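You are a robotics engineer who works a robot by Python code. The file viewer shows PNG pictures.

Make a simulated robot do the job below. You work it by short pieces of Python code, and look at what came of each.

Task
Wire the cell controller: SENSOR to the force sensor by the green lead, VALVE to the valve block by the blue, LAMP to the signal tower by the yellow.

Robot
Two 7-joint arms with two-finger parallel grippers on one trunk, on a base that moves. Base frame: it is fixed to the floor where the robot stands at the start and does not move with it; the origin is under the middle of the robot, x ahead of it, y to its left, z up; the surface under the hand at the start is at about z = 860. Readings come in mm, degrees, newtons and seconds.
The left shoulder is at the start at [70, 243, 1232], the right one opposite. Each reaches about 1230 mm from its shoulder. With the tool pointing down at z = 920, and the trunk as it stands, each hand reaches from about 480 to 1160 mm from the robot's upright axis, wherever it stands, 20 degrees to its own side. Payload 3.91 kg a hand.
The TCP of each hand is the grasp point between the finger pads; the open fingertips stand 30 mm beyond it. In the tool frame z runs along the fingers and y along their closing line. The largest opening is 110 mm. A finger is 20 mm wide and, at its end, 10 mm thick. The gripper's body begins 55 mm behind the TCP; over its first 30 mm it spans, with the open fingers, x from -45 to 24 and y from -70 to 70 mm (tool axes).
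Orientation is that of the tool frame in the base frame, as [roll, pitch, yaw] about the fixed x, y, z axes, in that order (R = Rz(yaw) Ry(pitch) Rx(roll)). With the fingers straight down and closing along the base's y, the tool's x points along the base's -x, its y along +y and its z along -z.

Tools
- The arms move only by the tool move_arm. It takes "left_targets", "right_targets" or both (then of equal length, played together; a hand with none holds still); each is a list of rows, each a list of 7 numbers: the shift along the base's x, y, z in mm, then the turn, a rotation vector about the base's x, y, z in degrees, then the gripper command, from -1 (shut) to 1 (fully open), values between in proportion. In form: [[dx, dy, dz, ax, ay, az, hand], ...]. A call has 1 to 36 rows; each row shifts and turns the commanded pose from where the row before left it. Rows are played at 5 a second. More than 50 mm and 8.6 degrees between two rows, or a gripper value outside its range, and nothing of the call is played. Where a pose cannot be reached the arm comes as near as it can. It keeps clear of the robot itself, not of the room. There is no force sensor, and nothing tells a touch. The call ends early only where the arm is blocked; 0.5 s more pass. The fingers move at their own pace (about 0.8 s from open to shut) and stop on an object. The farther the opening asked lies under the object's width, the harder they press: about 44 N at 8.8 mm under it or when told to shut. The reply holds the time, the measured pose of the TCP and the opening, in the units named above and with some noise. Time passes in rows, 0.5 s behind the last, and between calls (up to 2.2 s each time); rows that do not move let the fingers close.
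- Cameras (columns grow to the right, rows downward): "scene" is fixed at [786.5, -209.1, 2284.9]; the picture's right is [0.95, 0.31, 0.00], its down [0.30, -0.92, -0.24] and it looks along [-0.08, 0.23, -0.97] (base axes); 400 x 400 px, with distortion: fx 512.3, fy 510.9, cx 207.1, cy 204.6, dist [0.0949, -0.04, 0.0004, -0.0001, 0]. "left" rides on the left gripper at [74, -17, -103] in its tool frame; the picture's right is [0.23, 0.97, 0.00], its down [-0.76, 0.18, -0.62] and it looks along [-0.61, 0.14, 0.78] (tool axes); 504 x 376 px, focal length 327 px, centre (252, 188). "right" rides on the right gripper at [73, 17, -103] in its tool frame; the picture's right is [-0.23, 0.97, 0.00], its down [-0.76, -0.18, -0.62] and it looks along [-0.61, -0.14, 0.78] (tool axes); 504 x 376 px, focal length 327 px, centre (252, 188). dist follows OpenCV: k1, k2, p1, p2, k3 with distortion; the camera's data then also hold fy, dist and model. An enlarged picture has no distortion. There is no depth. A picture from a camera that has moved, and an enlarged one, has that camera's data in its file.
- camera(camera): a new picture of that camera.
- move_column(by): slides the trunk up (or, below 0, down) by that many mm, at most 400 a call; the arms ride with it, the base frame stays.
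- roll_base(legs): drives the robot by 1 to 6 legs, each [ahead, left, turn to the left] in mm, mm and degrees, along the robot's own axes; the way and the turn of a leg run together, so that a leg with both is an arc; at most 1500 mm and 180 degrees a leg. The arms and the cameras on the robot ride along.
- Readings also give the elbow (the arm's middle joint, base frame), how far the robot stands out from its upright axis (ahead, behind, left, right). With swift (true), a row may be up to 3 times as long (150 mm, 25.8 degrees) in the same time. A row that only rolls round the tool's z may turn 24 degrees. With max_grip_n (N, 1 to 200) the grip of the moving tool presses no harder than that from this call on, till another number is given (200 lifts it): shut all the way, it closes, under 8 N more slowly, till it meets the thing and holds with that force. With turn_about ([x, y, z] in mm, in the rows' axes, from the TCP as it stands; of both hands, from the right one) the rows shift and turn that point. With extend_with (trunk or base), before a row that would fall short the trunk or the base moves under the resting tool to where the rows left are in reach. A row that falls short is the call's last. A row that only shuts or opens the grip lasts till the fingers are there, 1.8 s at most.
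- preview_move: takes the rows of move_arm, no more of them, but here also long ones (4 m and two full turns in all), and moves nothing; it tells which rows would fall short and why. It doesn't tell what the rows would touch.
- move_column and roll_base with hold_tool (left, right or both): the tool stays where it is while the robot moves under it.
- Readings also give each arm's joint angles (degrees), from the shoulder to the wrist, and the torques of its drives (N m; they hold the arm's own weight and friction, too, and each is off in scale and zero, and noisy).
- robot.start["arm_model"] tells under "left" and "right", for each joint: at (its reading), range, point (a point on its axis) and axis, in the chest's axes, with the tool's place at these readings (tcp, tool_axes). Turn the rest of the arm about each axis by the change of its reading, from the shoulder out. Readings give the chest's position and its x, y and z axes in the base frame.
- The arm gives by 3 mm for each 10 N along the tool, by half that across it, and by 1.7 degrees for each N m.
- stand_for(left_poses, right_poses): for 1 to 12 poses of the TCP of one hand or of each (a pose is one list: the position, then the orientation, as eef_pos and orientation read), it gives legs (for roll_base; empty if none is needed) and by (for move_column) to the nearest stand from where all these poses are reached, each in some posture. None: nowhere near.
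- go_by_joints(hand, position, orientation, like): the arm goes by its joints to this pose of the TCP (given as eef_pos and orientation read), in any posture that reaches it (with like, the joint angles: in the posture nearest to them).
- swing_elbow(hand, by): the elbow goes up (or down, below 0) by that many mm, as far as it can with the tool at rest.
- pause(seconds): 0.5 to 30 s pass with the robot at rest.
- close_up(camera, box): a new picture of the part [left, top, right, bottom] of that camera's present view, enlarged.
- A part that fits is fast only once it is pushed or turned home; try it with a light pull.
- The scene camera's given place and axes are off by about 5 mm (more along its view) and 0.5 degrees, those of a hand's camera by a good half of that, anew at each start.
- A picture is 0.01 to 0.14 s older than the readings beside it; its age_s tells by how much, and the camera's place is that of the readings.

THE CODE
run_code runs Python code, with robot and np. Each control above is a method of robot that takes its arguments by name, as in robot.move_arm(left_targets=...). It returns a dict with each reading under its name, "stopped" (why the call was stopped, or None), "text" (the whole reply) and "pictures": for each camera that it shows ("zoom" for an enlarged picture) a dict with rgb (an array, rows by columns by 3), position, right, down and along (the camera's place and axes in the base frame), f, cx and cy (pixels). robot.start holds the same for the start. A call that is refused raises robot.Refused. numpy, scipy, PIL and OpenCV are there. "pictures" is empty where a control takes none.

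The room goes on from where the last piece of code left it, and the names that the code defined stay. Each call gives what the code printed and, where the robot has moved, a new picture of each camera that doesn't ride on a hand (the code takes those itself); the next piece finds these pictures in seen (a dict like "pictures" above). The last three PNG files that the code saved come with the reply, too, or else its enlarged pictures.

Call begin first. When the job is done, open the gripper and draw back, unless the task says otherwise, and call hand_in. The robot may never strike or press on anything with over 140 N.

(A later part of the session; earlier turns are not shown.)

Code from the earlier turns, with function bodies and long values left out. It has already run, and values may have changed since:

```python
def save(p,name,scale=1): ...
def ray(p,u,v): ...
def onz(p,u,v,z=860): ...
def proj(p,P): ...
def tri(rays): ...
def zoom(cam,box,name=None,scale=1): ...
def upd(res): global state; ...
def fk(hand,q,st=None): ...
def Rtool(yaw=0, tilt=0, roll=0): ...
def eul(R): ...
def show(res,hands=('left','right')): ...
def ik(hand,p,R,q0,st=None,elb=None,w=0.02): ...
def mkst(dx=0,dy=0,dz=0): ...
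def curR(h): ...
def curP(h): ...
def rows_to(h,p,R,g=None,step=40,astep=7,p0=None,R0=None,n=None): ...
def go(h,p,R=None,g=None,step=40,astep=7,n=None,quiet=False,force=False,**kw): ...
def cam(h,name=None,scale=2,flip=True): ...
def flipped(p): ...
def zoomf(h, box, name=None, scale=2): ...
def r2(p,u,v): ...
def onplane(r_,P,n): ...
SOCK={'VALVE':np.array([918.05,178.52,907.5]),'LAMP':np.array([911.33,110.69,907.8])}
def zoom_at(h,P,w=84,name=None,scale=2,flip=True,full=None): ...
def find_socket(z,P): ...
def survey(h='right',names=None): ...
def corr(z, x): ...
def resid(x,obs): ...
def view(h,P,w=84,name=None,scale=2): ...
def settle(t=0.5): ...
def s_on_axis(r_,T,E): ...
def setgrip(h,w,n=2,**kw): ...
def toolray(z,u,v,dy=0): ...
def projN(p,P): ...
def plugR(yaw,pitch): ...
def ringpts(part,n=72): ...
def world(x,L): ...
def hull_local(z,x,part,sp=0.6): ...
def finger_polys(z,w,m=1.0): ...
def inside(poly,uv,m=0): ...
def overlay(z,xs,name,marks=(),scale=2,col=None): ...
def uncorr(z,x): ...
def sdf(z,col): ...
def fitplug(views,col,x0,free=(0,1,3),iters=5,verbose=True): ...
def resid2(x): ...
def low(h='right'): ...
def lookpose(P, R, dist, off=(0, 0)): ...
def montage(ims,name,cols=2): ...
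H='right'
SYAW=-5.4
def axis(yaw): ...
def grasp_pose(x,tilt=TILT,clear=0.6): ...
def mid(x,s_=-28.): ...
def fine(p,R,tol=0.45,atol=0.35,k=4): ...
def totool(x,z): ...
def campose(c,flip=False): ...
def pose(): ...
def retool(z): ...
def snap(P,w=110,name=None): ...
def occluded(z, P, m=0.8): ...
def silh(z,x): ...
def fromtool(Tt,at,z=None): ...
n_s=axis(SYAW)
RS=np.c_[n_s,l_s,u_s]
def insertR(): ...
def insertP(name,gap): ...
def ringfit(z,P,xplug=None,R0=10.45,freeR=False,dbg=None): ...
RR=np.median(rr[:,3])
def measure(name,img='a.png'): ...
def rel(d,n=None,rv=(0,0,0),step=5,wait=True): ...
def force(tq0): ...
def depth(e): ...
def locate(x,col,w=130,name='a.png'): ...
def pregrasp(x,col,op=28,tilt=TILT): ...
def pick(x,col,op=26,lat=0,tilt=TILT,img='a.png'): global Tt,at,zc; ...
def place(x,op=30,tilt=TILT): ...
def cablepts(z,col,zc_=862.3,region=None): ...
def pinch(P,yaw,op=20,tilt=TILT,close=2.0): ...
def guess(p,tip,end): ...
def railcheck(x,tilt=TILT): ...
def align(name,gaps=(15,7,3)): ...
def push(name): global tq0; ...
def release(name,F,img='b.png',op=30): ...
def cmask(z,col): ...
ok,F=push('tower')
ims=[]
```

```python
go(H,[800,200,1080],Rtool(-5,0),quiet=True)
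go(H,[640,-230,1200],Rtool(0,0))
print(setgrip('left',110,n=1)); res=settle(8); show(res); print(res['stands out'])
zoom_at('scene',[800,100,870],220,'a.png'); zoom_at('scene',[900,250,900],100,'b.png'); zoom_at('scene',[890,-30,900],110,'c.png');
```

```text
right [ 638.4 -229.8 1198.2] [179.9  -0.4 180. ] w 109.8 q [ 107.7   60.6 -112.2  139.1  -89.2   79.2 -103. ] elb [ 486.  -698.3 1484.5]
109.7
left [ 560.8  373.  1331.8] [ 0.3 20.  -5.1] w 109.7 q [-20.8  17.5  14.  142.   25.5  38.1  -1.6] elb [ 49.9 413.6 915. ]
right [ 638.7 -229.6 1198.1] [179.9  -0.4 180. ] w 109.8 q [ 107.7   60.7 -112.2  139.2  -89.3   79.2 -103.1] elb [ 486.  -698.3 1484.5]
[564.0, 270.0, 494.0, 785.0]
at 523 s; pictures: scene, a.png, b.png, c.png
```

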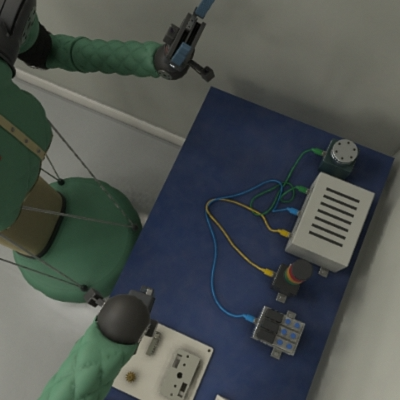

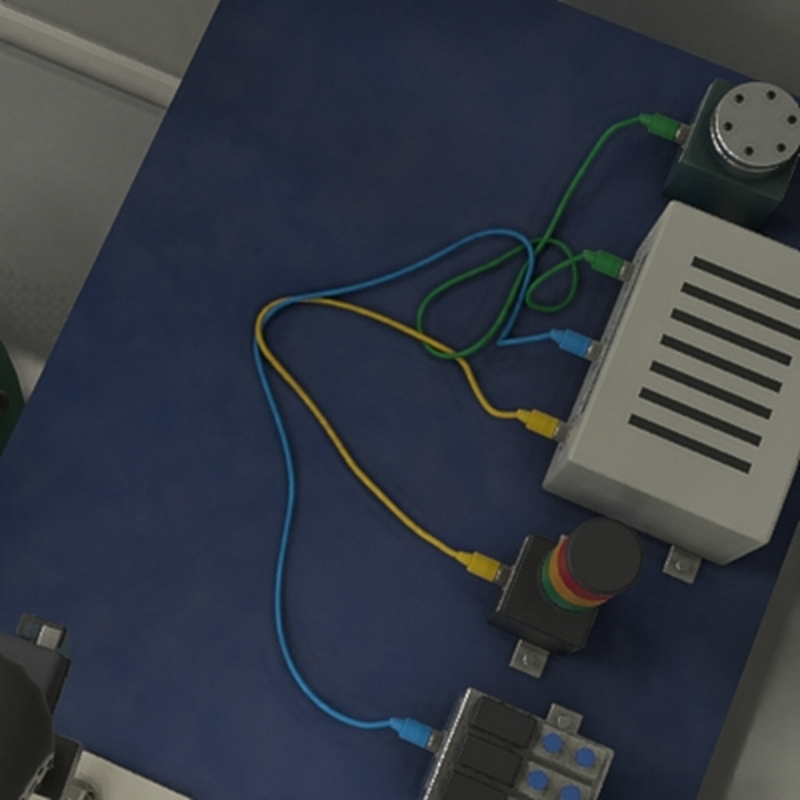

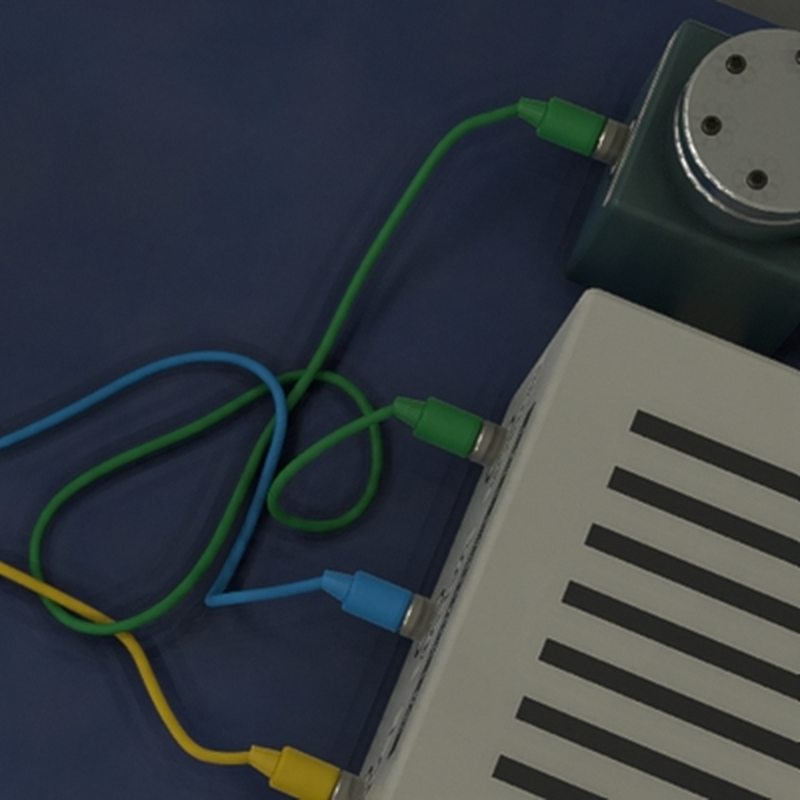

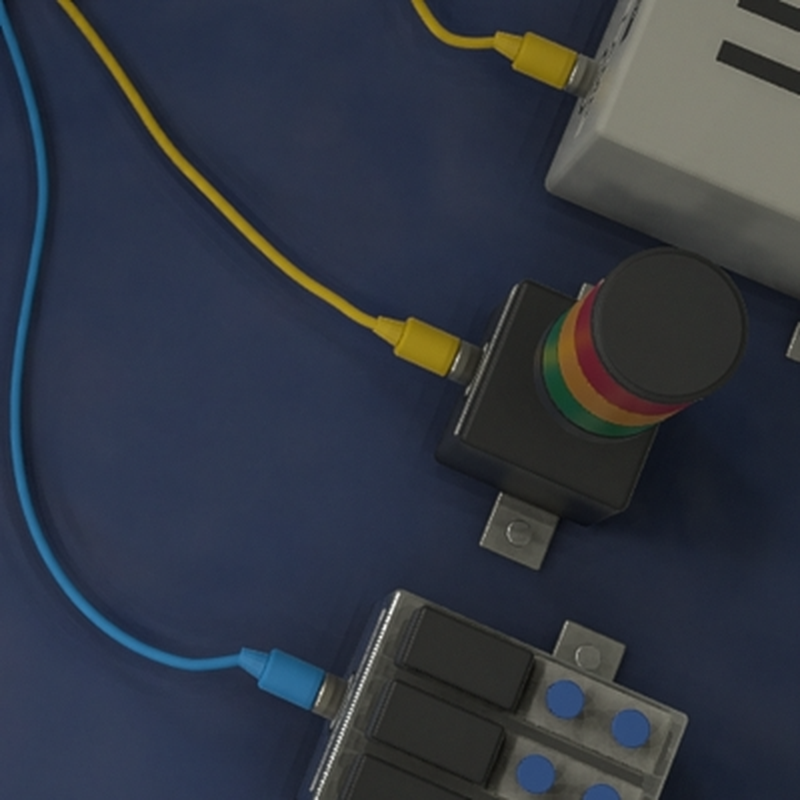

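Request:
hand_in()

```text
Handed in.
```

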